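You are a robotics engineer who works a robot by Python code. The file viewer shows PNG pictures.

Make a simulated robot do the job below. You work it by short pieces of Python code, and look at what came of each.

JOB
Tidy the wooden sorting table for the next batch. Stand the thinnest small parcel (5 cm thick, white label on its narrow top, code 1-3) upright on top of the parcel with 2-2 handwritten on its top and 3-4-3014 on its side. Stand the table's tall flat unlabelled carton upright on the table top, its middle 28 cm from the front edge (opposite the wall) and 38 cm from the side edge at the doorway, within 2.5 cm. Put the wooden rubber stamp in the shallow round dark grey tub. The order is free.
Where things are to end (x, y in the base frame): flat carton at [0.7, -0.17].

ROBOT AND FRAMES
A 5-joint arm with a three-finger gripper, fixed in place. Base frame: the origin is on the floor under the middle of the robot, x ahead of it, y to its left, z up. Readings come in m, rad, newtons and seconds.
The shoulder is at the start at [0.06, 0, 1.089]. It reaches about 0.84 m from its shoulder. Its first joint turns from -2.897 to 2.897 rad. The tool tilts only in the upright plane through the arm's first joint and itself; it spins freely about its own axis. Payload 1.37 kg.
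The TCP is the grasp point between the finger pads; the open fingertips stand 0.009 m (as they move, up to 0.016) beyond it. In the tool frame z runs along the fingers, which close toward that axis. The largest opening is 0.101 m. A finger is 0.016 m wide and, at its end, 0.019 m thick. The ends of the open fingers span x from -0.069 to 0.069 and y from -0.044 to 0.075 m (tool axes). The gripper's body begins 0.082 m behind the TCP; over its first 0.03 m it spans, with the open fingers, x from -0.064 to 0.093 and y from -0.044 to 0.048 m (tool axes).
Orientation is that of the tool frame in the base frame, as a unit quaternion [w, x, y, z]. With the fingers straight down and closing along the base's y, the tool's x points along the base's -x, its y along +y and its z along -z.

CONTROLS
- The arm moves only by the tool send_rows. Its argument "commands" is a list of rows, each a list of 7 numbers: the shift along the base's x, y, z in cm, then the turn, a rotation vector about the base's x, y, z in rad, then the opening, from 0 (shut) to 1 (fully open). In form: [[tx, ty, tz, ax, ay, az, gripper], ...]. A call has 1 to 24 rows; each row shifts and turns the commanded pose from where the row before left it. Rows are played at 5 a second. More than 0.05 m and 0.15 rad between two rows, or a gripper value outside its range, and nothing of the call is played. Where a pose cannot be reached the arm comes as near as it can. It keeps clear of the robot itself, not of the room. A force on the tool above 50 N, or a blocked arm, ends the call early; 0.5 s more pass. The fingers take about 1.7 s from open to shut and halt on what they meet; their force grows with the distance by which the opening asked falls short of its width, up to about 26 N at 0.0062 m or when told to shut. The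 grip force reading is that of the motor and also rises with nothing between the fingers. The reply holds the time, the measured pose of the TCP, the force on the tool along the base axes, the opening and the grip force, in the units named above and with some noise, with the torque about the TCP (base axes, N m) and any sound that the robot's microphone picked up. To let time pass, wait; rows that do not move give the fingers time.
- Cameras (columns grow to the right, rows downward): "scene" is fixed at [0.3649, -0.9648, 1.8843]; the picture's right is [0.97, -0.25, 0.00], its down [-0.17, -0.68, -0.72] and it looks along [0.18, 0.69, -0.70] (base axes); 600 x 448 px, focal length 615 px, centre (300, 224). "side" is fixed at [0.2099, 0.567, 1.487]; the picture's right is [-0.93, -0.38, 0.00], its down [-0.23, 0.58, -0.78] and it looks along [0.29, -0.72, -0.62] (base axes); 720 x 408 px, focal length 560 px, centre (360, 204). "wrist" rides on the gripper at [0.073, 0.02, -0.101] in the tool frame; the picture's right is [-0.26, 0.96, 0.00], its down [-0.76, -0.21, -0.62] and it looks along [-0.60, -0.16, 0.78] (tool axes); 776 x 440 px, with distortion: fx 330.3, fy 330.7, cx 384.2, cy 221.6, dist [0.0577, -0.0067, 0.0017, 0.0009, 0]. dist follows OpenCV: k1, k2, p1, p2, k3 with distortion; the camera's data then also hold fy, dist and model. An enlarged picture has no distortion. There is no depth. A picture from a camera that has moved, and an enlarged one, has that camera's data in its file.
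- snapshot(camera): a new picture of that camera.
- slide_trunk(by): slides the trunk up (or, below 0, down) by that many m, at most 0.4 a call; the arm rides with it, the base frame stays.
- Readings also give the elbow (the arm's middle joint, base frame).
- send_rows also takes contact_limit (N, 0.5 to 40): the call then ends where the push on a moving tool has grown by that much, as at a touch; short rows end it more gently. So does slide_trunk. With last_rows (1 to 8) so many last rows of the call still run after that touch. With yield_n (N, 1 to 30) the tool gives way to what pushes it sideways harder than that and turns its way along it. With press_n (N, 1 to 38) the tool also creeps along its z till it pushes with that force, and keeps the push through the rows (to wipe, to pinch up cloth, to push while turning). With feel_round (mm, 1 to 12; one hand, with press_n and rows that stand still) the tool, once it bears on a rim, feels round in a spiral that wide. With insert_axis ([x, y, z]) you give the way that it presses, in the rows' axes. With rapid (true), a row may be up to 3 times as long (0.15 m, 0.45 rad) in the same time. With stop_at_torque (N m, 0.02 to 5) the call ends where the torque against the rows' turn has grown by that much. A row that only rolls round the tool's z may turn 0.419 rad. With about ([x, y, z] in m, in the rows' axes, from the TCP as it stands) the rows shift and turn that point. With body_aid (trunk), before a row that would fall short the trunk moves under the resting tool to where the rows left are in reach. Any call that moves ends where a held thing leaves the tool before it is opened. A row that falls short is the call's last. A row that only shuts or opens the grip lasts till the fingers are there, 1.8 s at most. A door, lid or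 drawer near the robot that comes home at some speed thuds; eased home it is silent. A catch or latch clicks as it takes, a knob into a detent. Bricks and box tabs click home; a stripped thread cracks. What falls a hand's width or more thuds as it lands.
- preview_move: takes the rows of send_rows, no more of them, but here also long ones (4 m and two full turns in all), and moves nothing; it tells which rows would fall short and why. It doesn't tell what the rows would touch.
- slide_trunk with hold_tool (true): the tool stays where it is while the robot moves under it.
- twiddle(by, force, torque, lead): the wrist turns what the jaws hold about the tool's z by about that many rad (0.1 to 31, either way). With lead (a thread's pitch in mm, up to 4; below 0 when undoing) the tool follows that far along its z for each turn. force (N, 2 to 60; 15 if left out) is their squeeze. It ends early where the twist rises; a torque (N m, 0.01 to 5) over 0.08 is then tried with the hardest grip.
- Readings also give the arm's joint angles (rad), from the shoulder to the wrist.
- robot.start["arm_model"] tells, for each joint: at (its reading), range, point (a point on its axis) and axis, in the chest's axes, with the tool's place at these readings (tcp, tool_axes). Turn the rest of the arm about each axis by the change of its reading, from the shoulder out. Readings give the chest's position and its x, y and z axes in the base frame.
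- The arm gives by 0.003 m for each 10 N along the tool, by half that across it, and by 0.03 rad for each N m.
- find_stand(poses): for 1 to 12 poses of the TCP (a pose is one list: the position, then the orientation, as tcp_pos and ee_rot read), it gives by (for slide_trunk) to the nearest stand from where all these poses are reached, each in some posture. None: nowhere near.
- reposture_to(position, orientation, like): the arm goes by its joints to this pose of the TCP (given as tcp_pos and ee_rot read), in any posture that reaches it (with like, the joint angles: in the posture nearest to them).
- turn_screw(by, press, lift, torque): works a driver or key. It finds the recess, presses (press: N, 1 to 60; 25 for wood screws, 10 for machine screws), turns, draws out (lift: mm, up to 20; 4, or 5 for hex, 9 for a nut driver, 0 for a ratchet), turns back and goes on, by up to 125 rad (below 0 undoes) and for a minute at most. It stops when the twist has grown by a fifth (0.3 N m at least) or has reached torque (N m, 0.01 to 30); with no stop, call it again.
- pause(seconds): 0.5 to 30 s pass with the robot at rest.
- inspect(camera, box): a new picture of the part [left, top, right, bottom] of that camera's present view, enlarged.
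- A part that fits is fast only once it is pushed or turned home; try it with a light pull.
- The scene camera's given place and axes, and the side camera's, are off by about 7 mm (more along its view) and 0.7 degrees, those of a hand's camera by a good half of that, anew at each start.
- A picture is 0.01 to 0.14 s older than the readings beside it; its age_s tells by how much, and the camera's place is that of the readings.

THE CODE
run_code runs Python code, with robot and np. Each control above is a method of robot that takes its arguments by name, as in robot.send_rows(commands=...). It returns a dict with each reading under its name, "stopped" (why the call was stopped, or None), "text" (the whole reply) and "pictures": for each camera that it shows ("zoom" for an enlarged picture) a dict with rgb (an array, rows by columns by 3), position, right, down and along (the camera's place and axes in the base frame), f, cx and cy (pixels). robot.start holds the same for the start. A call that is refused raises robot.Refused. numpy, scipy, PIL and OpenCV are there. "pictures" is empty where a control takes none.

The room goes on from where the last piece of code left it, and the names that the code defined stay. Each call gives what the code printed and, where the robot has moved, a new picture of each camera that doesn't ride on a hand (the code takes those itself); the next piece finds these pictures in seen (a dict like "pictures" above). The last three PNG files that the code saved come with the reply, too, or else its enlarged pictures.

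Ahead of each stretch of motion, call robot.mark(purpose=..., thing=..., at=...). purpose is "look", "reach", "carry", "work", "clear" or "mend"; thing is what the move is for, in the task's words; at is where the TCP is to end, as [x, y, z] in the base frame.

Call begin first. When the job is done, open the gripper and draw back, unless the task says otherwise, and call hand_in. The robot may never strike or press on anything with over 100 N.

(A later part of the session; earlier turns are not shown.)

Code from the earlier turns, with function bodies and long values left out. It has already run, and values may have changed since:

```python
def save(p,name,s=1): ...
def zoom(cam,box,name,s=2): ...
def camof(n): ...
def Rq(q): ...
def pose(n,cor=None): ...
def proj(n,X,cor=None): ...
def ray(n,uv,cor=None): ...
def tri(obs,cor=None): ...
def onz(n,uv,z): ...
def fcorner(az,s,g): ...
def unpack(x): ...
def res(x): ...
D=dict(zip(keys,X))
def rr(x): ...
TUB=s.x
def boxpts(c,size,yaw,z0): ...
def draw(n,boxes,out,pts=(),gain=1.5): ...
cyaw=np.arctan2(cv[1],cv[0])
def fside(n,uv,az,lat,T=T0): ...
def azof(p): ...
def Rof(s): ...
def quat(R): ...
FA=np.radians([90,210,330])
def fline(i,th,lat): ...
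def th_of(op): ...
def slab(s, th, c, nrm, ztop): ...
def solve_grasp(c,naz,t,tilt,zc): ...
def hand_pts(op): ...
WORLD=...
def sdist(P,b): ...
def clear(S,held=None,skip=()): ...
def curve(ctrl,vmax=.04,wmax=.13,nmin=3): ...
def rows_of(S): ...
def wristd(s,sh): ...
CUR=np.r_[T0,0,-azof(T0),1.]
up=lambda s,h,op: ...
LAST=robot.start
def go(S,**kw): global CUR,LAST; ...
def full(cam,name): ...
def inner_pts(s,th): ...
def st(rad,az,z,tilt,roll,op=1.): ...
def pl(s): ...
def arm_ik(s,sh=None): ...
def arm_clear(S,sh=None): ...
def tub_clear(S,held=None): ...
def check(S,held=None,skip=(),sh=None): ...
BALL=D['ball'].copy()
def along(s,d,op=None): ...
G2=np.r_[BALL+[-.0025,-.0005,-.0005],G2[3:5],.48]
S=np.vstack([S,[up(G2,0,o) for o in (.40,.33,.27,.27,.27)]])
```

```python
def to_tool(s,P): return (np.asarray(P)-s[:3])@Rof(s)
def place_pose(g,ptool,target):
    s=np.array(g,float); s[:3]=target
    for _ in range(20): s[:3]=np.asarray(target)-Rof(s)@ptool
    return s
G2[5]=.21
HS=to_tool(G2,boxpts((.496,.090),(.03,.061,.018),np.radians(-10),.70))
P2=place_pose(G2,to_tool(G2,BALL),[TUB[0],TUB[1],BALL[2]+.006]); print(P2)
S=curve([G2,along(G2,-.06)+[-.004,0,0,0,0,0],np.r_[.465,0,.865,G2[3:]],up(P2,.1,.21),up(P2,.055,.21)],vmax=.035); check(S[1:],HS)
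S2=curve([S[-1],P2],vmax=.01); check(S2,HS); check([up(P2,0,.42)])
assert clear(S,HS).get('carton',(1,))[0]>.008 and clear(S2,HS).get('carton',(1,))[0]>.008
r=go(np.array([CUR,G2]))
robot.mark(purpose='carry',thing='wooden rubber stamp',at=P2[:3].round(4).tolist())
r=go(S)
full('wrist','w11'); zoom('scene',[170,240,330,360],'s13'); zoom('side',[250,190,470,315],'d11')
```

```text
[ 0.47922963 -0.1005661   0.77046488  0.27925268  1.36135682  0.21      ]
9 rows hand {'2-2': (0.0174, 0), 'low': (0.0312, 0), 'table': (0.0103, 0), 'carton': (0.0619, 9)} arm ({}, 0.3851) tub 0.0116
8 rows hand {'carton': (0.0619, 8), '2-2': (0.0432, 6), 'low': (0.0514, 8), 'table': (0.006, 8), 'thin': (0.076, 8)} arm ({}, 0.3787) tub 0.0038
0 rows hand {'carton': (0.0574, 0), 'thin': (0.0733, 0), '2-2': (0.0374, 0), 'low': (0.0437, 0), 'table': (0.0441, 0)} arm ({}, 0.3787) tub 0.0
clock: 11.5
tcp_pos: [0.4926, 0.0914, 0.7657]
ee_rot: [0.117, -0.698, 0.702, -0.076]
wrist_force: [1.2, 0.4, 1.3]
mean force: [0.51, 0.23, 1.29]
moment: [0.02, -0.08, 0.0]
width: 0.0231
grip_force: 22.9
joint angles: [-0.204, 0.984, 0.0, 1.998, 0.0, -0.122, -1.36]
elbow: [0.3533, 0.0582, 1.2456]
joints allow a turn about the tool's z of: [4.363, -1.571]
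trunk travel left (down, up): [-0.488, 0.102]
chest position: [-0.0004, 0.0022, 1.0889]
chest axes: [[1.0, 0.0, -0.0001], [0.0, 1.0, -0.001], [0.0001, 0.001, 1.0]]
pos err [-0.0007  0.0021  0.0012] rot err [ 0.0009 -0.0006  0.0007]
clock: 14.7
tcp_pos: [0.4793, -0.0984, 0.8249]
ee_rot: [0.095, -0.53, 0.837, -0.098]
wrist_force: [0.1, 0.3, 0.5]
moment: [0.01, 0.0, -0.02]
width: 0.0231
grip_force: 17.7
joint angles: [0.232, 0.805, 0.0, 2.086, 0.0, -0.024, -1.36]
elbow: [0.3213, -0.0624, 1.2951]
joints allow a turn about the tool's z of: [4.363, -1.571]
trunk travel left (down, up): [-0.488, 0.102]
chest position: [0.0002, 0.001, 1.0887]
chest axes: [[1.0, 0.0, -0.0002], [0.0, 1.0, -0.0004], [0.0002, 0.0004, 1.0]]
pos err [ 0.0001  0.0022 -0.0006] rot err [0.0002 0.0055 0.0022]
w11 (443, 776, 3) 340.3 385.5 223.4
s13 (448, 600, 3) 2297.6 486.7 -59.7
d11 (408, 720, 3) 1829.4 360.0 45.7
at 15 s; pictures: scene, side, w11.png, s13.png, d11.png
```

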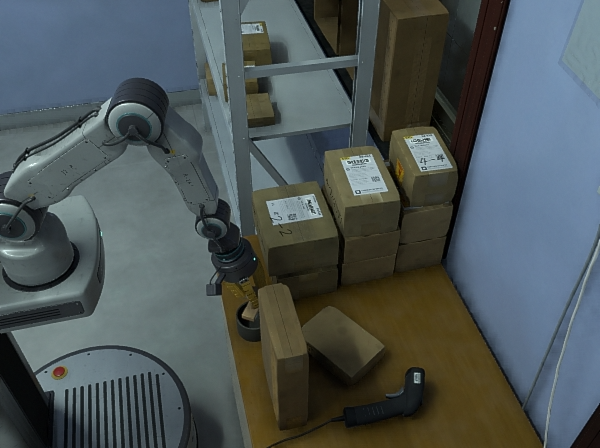

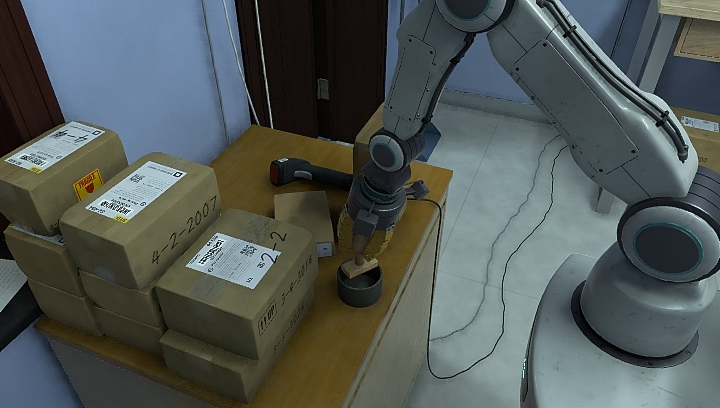

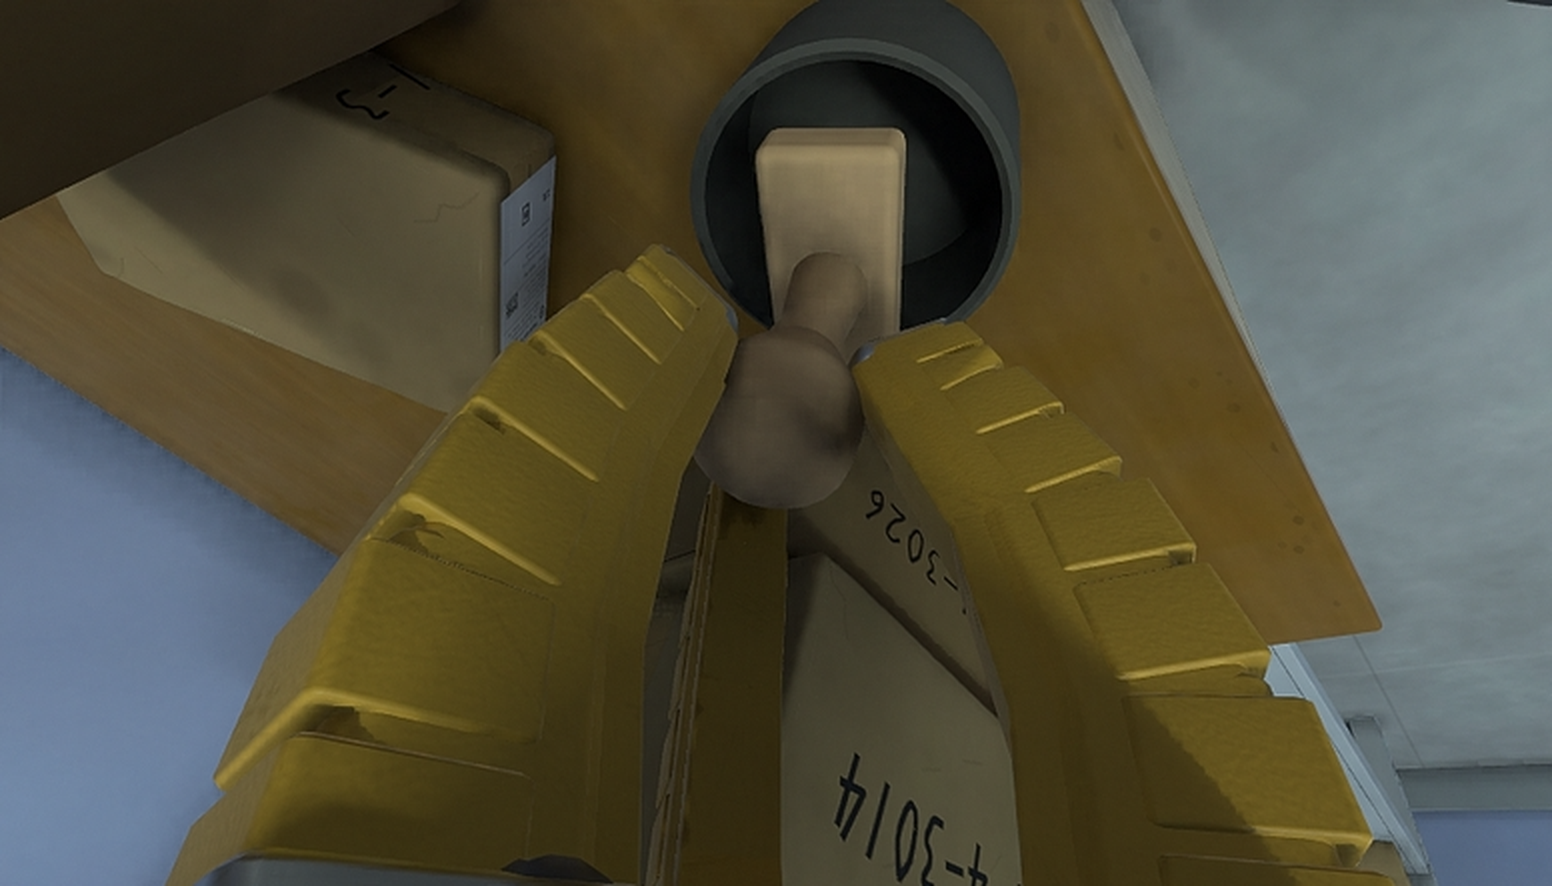

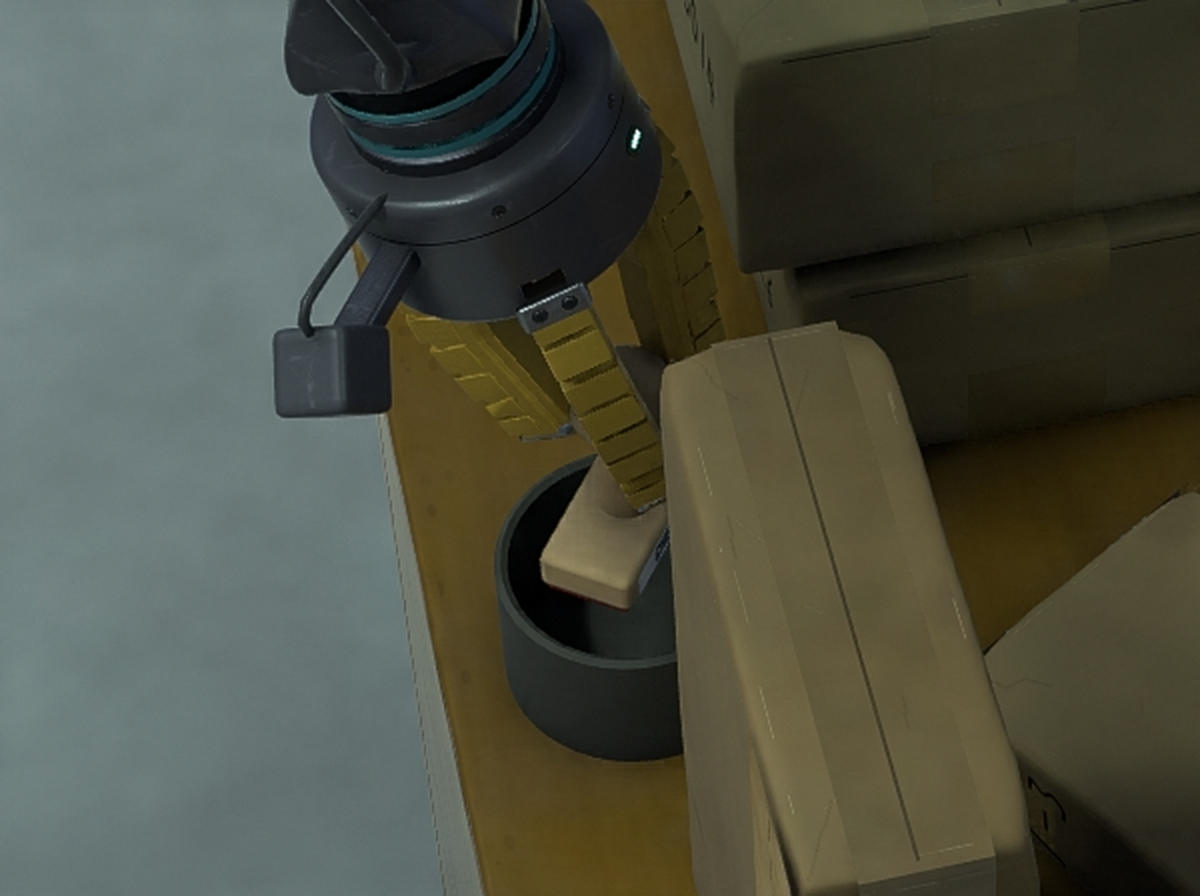

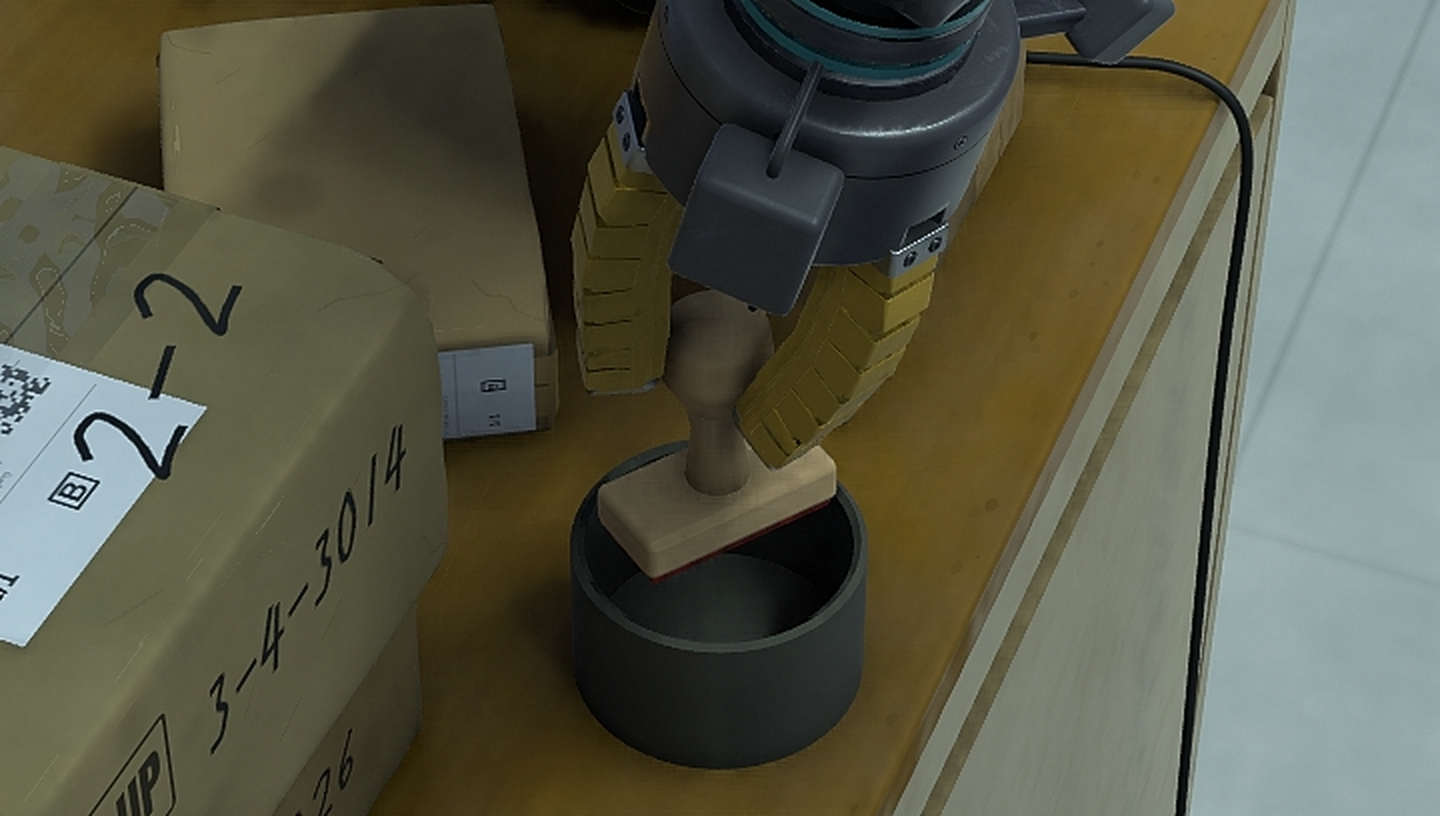

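```python
def to_base(s,P): return s[:3]+np.asarray(P)@Rof(s).T
ring=[[TUB[0]+.038*np.cos(a),TUB[1]+.038*np.sin(a),.75] for a in np.linspace(0,6.28,30)]
for n,o_ in (('w11','o1.png'),('s13','o2.png'),('d11','o3.png')): draw(n,[to_base(CUR,HS)],o_,ring,gain=1.4)
print('near fingertip outer',tri({'s13':(522,440),'w11':(955,320)})-CUR[:3], to_tool(CUR,tri({'s13':(522,440),'w11':(955,320)})))
```

```text
near fingertip outer [-0.02614299  0.01154902 -0.02562649] [0.00204746 0.03441303 0.01688501]
at 15 s; pictures: o1.png, o2.png, o3.png
```

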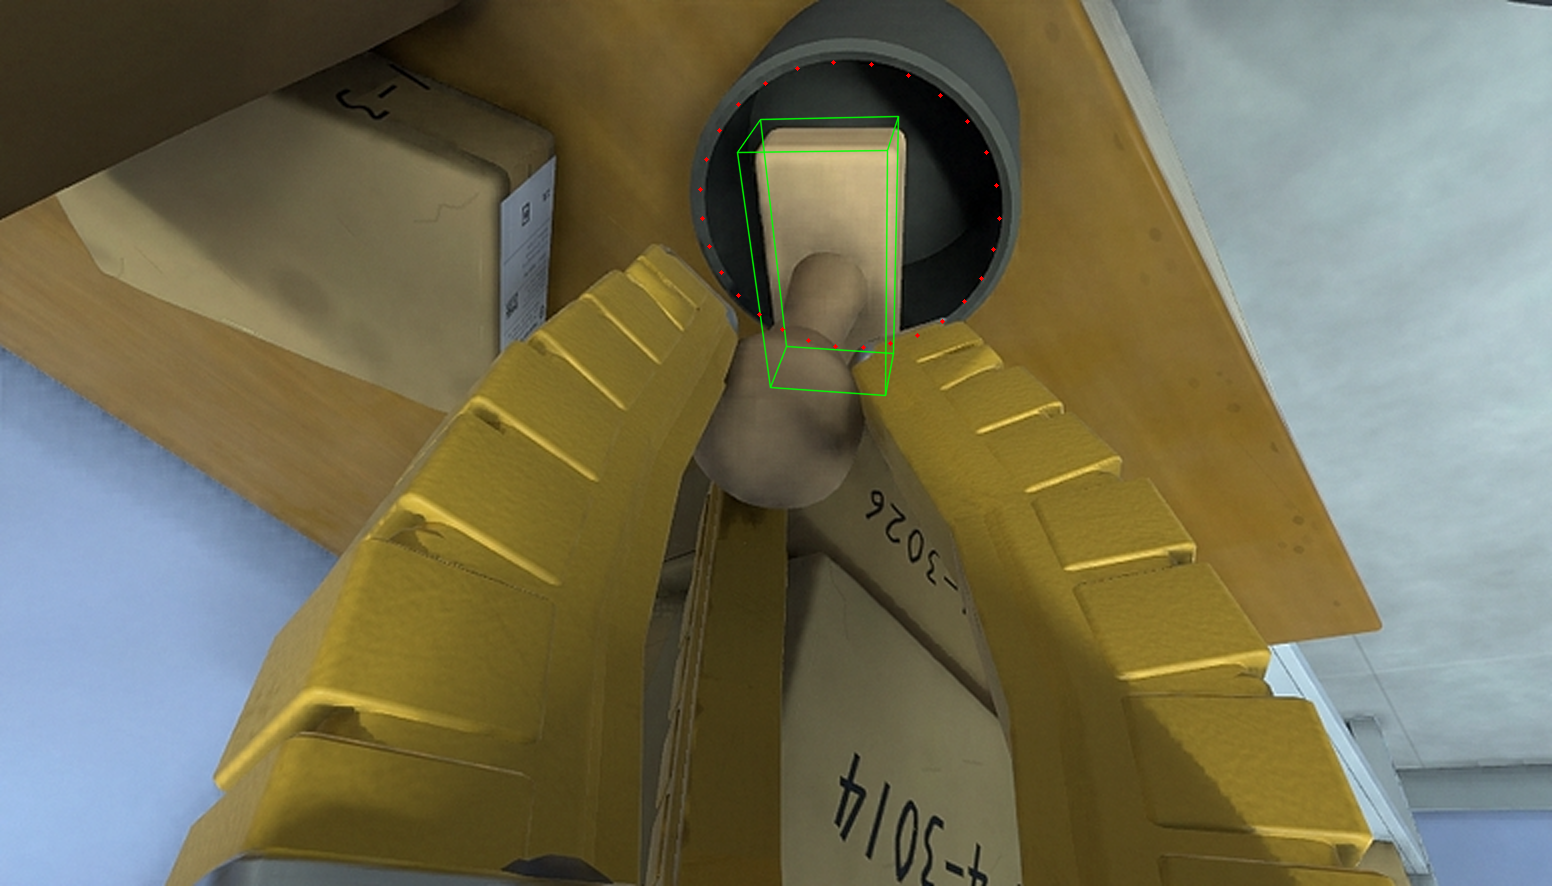

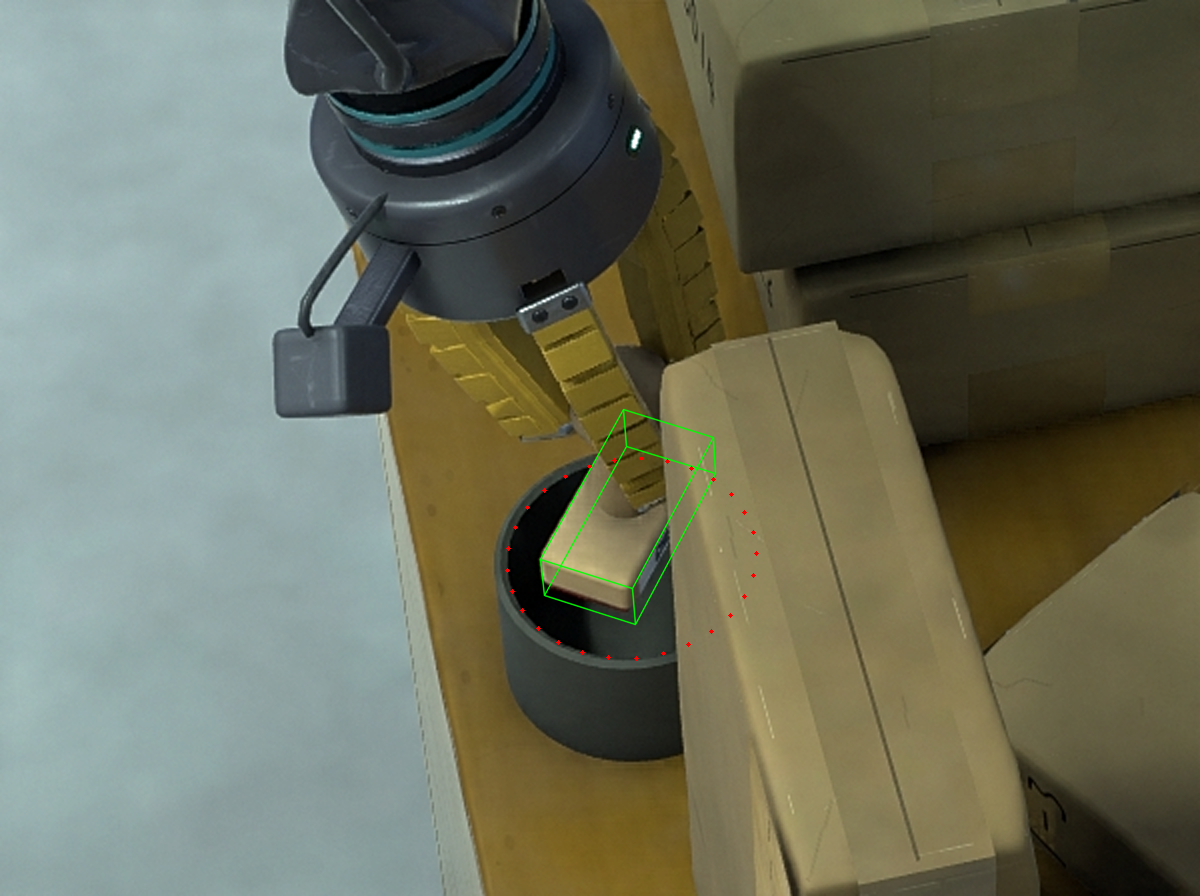

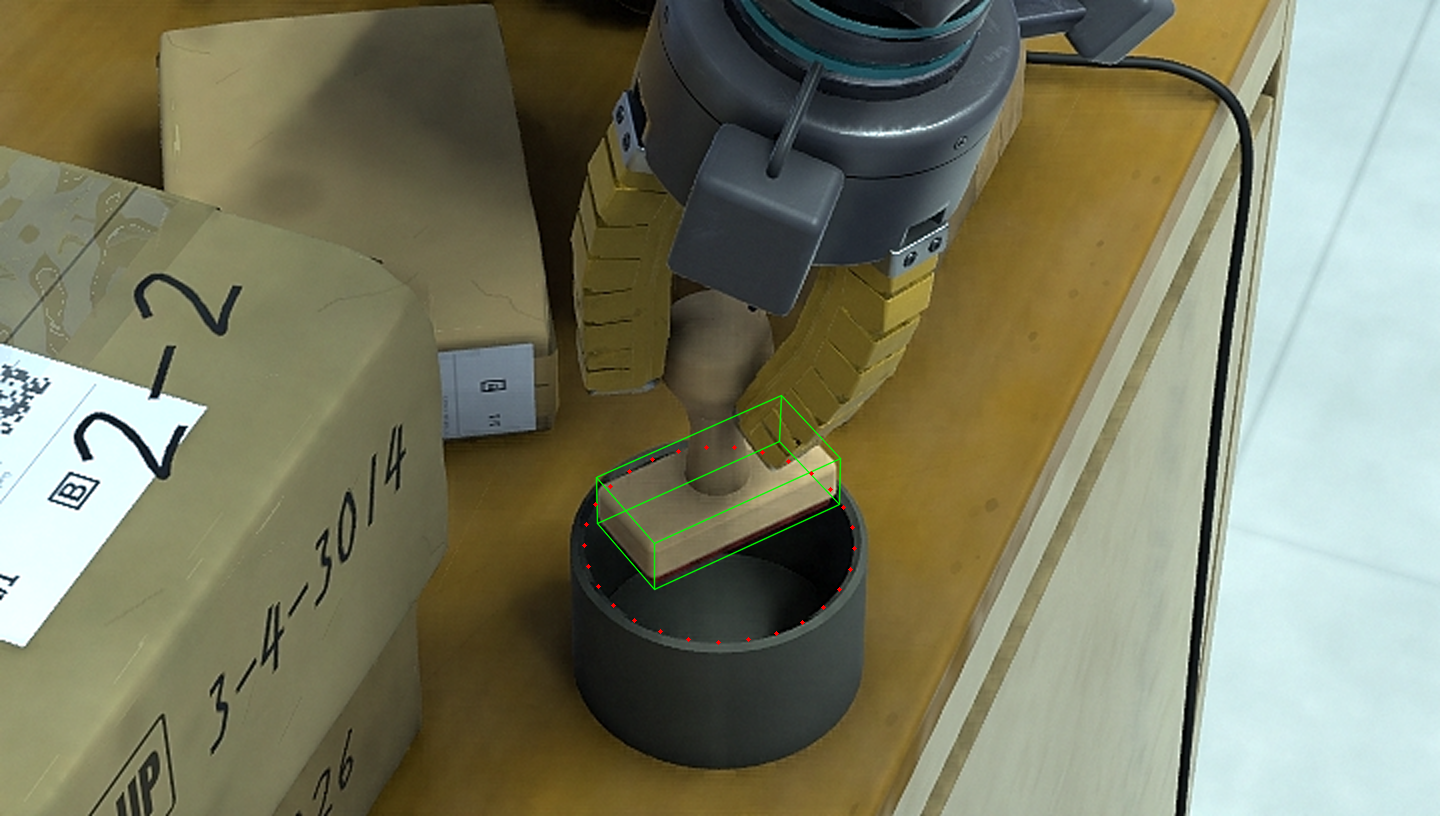

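```python
P2b=P2+np.array([.0025,-.0017,-.002,0,0,0])
robot.mark(purpose='carry',thing='wooden rubber stamp',at=P2b[:3].round(4).tolist())
S=np.array([CUR]+[up(P2b,h,.21) for h in (.048,.038,.028,.018,.010,.005,.002,0)])
r=go(S,contact_limit=3)
full('wrist','w12'); zoom('side',[250,190,470,315],'d12')
```

```text
clock: 18.0
tcp_pos: [0.4818, -0.1005, 0.7699]
ee_rot: [0.096, -0.53, 0.837, -0.099]
wrist_force: [0.0, 0.1, 0.1]
moment: [-0.01, -0.01, 0.0]
width: 0.0243
grip_force: 18.3
joint angles: [0.236, 0.967, 0.0, 2.033, 0.0, -0.134, -1.365]
elbow: [0.3504, -0.0694, 1.2507]
joints allow a turn about the tool's z of: [4.363, -1.571]
trunk travel left (down, up): [-0.488, 0.102]
chest position: [0.0001, 0.001, 1.0887]
chest axes: [[1.0, 0.0, -0.0001], [0.0, 1.0, -0.0004], [0.0001, 0.0004, 1.0]]
stopped in row 8: the force on the tool changed by as much as was asked; the commanded pose now lies on the row's line, as far along as the tool got
pos err [0.0001 0.0018 0.0014] rot err [-0.0004  0.0028  0.0047]
w12 (443, 776, 3) 340.3 385.5 223.4
d12 (408, 720, 3) 1829.4 360.0 45.7
at 18 s; pictures: scene, side, w12.png, d12.png
```

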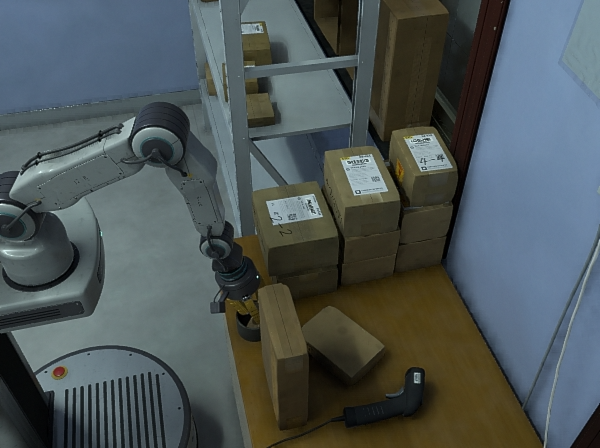

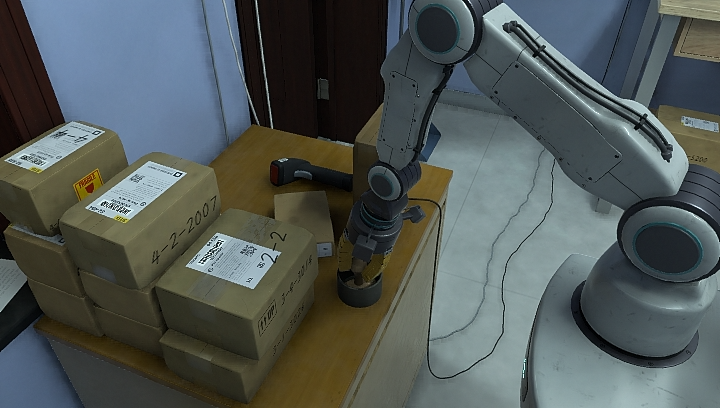

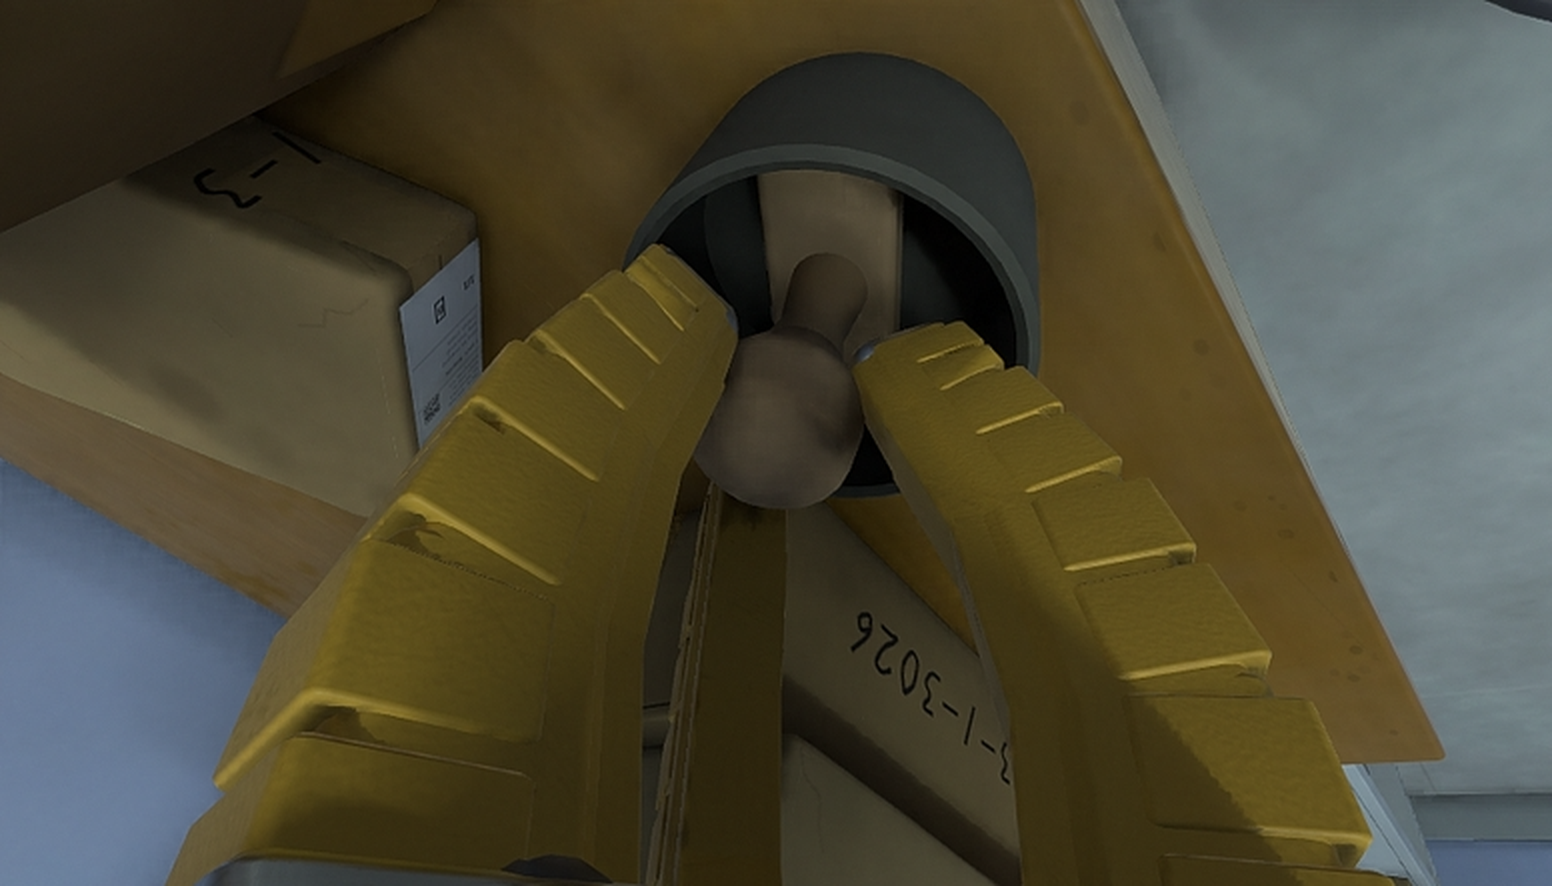

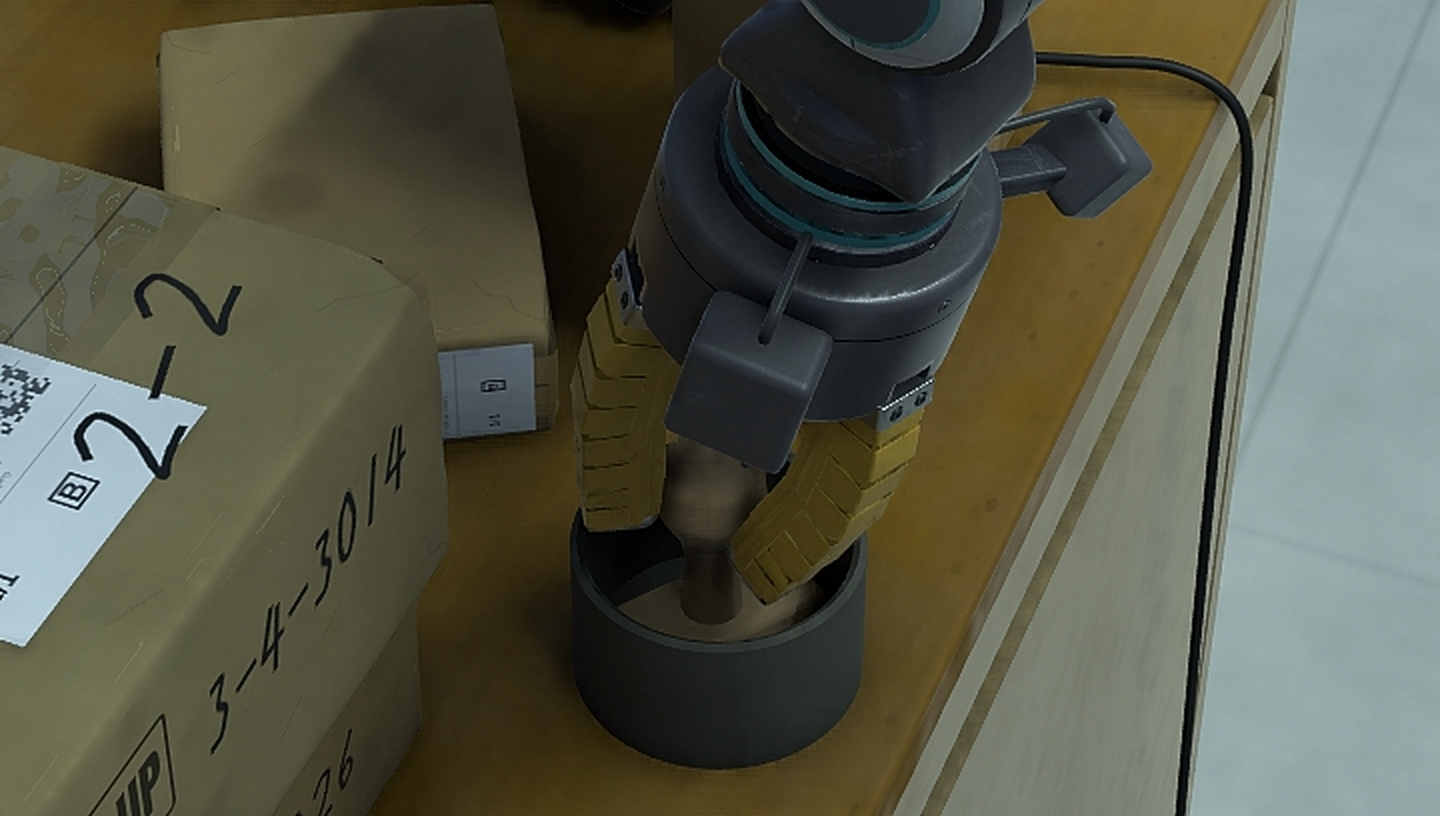

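```python
FP={1.0:[(1115,312),(1108,368),(1102,375),(1078,600),(1050,880)],.88:[(1060,318),(1058,380),(1058,600),(1053,740),(1046,880)],.5:[(913,350),(935,430),(997,565),(1028,730),(1030,880)],.27:[(856,370),(895,465),(965,585),(1015,755),(1022,880)]}
FOUT={1.0:(1275,304),.88:(1210,298),.5:(1037,308),.27:(965,320)}
for op,l in FP.items(): print(op,[tuple(map(float,fside('w4',uv,90,.007))) for uv in l],'outer',tuple(map(float,fside('w4',FOUT[op],90,.0076))))
# finger A (tool 330 = base 210 at the start pose), the edge nearest the camera's right
for op,l in {1.0:[(508,145),(535,235),(613,850)],.88:[(562,188),(577,265),(625,860)],.5:[(688,285),(650,430),(628,540),(625,700),(633,870)],.27:[(738,335),(690,440),(642,590),(638,720),(645,880)]}.items():
    print('A',op,[tuple(map(float,fside('w4',uv,210,-.007))) for uv in l])
```

```text
1.0 [(0.0586, -0.0003), (0.0522, 0.0141), (0.0508, 0.0155), (0.0346, 0.0533), (0.0238, 0.079)] outer (0.078, 0.0081)
0.88 [(0.0506, -0.0023), (0.0449, 0.0144), (0.0327, 0.0529), (0.0275, 0.0679), (0.0235, 0.079)] outer (0.0715, 0.0027)
0.5 [(0.0261, -0.0028), (0.0256, 0.0201), (0.0278, 0.0468), (0.0256, 0.0667), (0.0222, 0.0789)] outer (0.048, -0.0061)
0.27 [(0.0159, -0.0006), (0.0189, 0.026), (0.0237, 0.0489), (0.0238, 0.0688), (0.0216, 0.0788)] outer (0.0361, -0.0076)
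A 1.0 [(0.0606, -0.0008), (0.0511, 0.0153), (0.0242, 0.0803)]
A 0.88 [(0.0519, -0.0016), (0.0449, 0.0145), (0.0231, 0.0807)]
A 0.5 [(0.0281, -0.0048), (0.0289, 0.0358), (0.0285, 0.0534), (0.0255, 0.0693), (0.0223, 0.0811)]
A 0.27 [(0.0167, -0.0025), (0.0231, 0.0324), (0.0259, 0.0581), (0.0239, 0.0704), (0.0212, 0.0814)]
at 18 s; pictures: none, as the robot has not moved
```

```python
ZS=np.array([-.091,-.079,-.068,-.053,-.036,-.015,.002,.009])
PROF={0.:[.019,.021,.022,.021,.014,.008,.003,.002],.27:[.019,.0217,.0238,.025,.022,.0188,.0163,.017],.5:[.019,.0225,.0255,.028,.028,.027,.027,.029],.88:[.019,.0235,.0275,.0327,.038,.0447,.0512,.056],1.:[.019,.024,.0286,.035,.042,.051,.060,.066]}
def prof(op): return np.array([np.interp(op,list(PROF),[PROF[k][i] for k in PROF]) for i in range(len(ZS))])
_old=hand_pts(1.); BODY=_old[0][_old[1]:]
def finger_pts(op,i,outer=True):
    r=prof(op); z=np.linspace(-.091,.009,26); rr_=np.interp(z,ZS,r); th=np.arctan(np.gradient(rr_,z)); th[-3:]=th[-4]
    er=np.array([np.cos(FA[i]),np.sin(FA[i]),0]); et=np.array([-er[1],er[0],0]); P=[]
    for lat in (-.007,0,.007):
        P.append(rr_[:,None]*er+lat*et+np.c_[0*z,0*z,z])
    if outer:
        k=np.linspace(.027,.02,26); k[-1]=.016
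        for lat in (-.008,.008): P.append((rr_+k*np.cos(th))[:,None]*er+lat*et+np.c_[0*z,0*z,z-k*np.sin(th)])
    return np.vstack(P)
def hand_pts(op):
    F=np.vstack([finger_pts(op,i) for i in range(3)]); return np.vstack([F,BODY]),len(F)
def gaps(s,b): return np.array([sdist(to_base(s,finger_pts(s[5],i)),b).min() for i in range(3)])
def inner2(s): return to_base(s,np.vstack([finger_pts(s[5],i,False)[1::2] for i in range(3)]))
def sync():
    CUR[:3]=LAST['tcp_pos']
sync()
G3=np.r_[.5083+.0138,-.2855,.953,0,0,1.]; G3[4]=cyaw-azof(G3)
for op in (1,.9,.85,.82,.8): print(op,gaps(up(G3,0,op),WORLD['carton']).round(4))
REL=np.array([CUR,up(CUR,0,.36),along(CUR,-.003,.42),along(CUR,-.007,.47),along(CUR,-.014,.5),along(CUR,-.026,.5)])
a=REL[-1]
SB=curve([a,along(a,-.1,.55),np.r_[.45,-.12,1.0,.15,1.6,.85],np.r_[.5,-.22,1.05,.03,2.05,1],up(G3,.09,1),up(G3,.04,1)]); check(SB[1:])
print([clear([s]).get('carton',(None,))[0] for s in SB])
print(robot.preview_move(commands=rows_of(np.vstack([REL,SB[1:]])))['text'])
```

```text
1 [0.0078 0.0043 0.0043]
0.9 [0.0036 0.0014 0.0014]
0.85 [0.0009 0.0001 0.0001]
0.82 [-0.0006 -0.0007 -0.0007]
0.8 [-0.001 -0.001 -0.001]
12 rows hand {'carton': (0.0185, 5), '2-2': (0.0327, 0), 'low': (0.0477, 0)} arm ({}, 0.5639) tub 0.0373
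[0.0531, 0.0539, 0.054, 0.0514, 0.0449, 0.032, 0.0185, 0.034, 0.0543, 0.066, 0.0695, 0.055, 0.0332, 0.0218]
every row is in reach
at 18 s; pictures: scene, side
```

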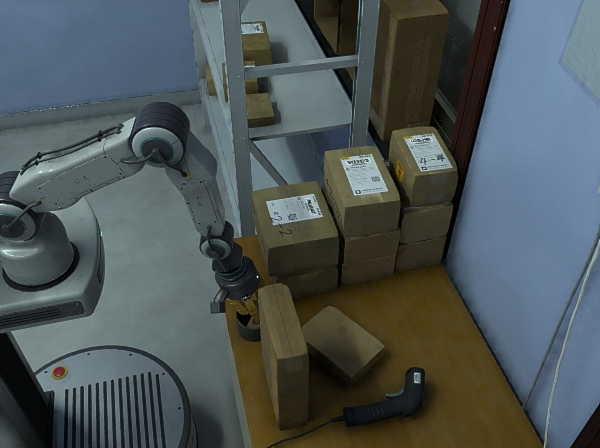

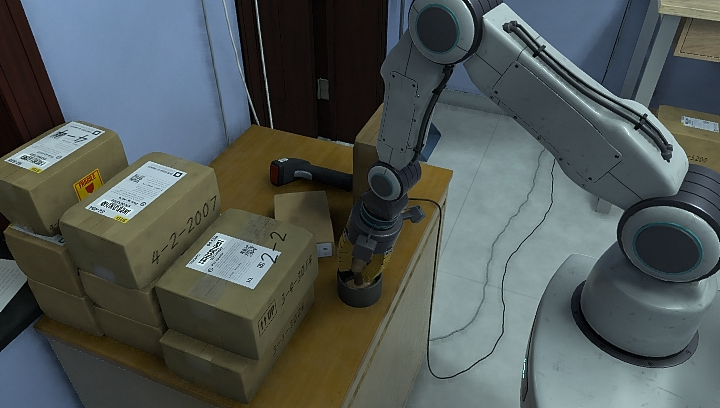

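```python
SB=curve([a,along(a,-.1,.55),np.r_[.445,-.10,1.01,.15,1.6,.85],np.r_[.5,-.22,1.05,.03,2.05,1],up(G3,.09,1),up(G3,.04,1)]); check(SB[1:])
S=np.vstack([REL,SB[1:]])
robot.mark(purpose='clear',thing='wooden rubber stamp',at=S[7][:3].round(4).tolist())
r=go(S[:8])
robot.mark(purpose='reach',thing='tall flat unlabelled carton',at=G3[:3].round(4).tolist())
r=go(S[7:])
full('wrist','w13'); zoom('scene',[200,240,380,375],'s14'); zoom('side',[200,50,560,320],'d13')
for n,o_ in (('w13','o1.png'),('s14','o2.png'),('d13','o3.png')): draw(n,[boxpts(*WORLD['carton'])],o_,list(inner2(CUR)[::2])+[D['Cf'],D['Cn']],gain=1.2)
```

```text
12 rows hand {'carton': (0.0218, 12), '2-2': (0.0327, 0), 'low': (0.0479, 0)} arm ({}, 0.564) tub 0.0377
clock: 20.1
tcp_pos: [0.4641, -0.0967, 0.8328]
ee_rot: [0.096, -0.53, 0.837, -0.099]
wrist_force: [0.4, -0.7, -0.2]
moment: [-0.01, 0.01, 0.04]
width: 0.0495
grip_force: 3.0
joint angles: [0.237, 0.766, 0.0, 2.154, 0.0, -0.056, -1.365]
elbow: [0.3145, -0.0598, 1.3077]
joints allow a turn about the tool's z of: [4.363, -1.571]
trunk travel left (down, up): [-0.488, 0.102]
chest position: [0.0001, 0.001, 1.0887]
chest axes: [[1.0, 0.0, -0.0001], [0.0, 1.0, -0.0004], [0.0001, 0.0004, 1.0]]
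pos err [-0.0011  0.0001  0.0003] rot err [ 0.0005 -0.001  -0.005 ]
clock: 22.7
tcp_pos: [0.5207, -0.2867, 0.9942]
ee_rot: [-0.001, -0.705, 0.709, 0.001]
wrist_force: [0.3, 0.2, 0.3]
moment: [0.01, 0.0, -0.02]
width: 0.0983
grip_force: 0.0
joint angles: [0.555, 0.88, 0.0, 1.009, 0.0, 1.255, -2.119]
elbow: [0.2983, -0.1489, 1.2753]
joints allow a turn about the tool's z of: [5.061, -0.873]
trunk travel left (down, up): [-0.488, 0.102]
chest position: [-0.0004, -0.0011, 1.088]
chest axes: [[1.0, 0.0, -0.0002], [0.0, 1.0, 0.0002], [0.0002, -0.0002, 1.0]]
pos err [-0.0014 -0.0012  0.0012] rot err [ 0.      0.0028 -0.0011]
w13 (443, 776, 3) 340.3 385.5 223.4
s14 (448, 600, 3) 2042.3 333.2 -53.1
d13 (408, 720, 3) 847.0 329.8 232.7
at 23 s; pictures: scene, side, o1.png, o2.png, o3.png
```

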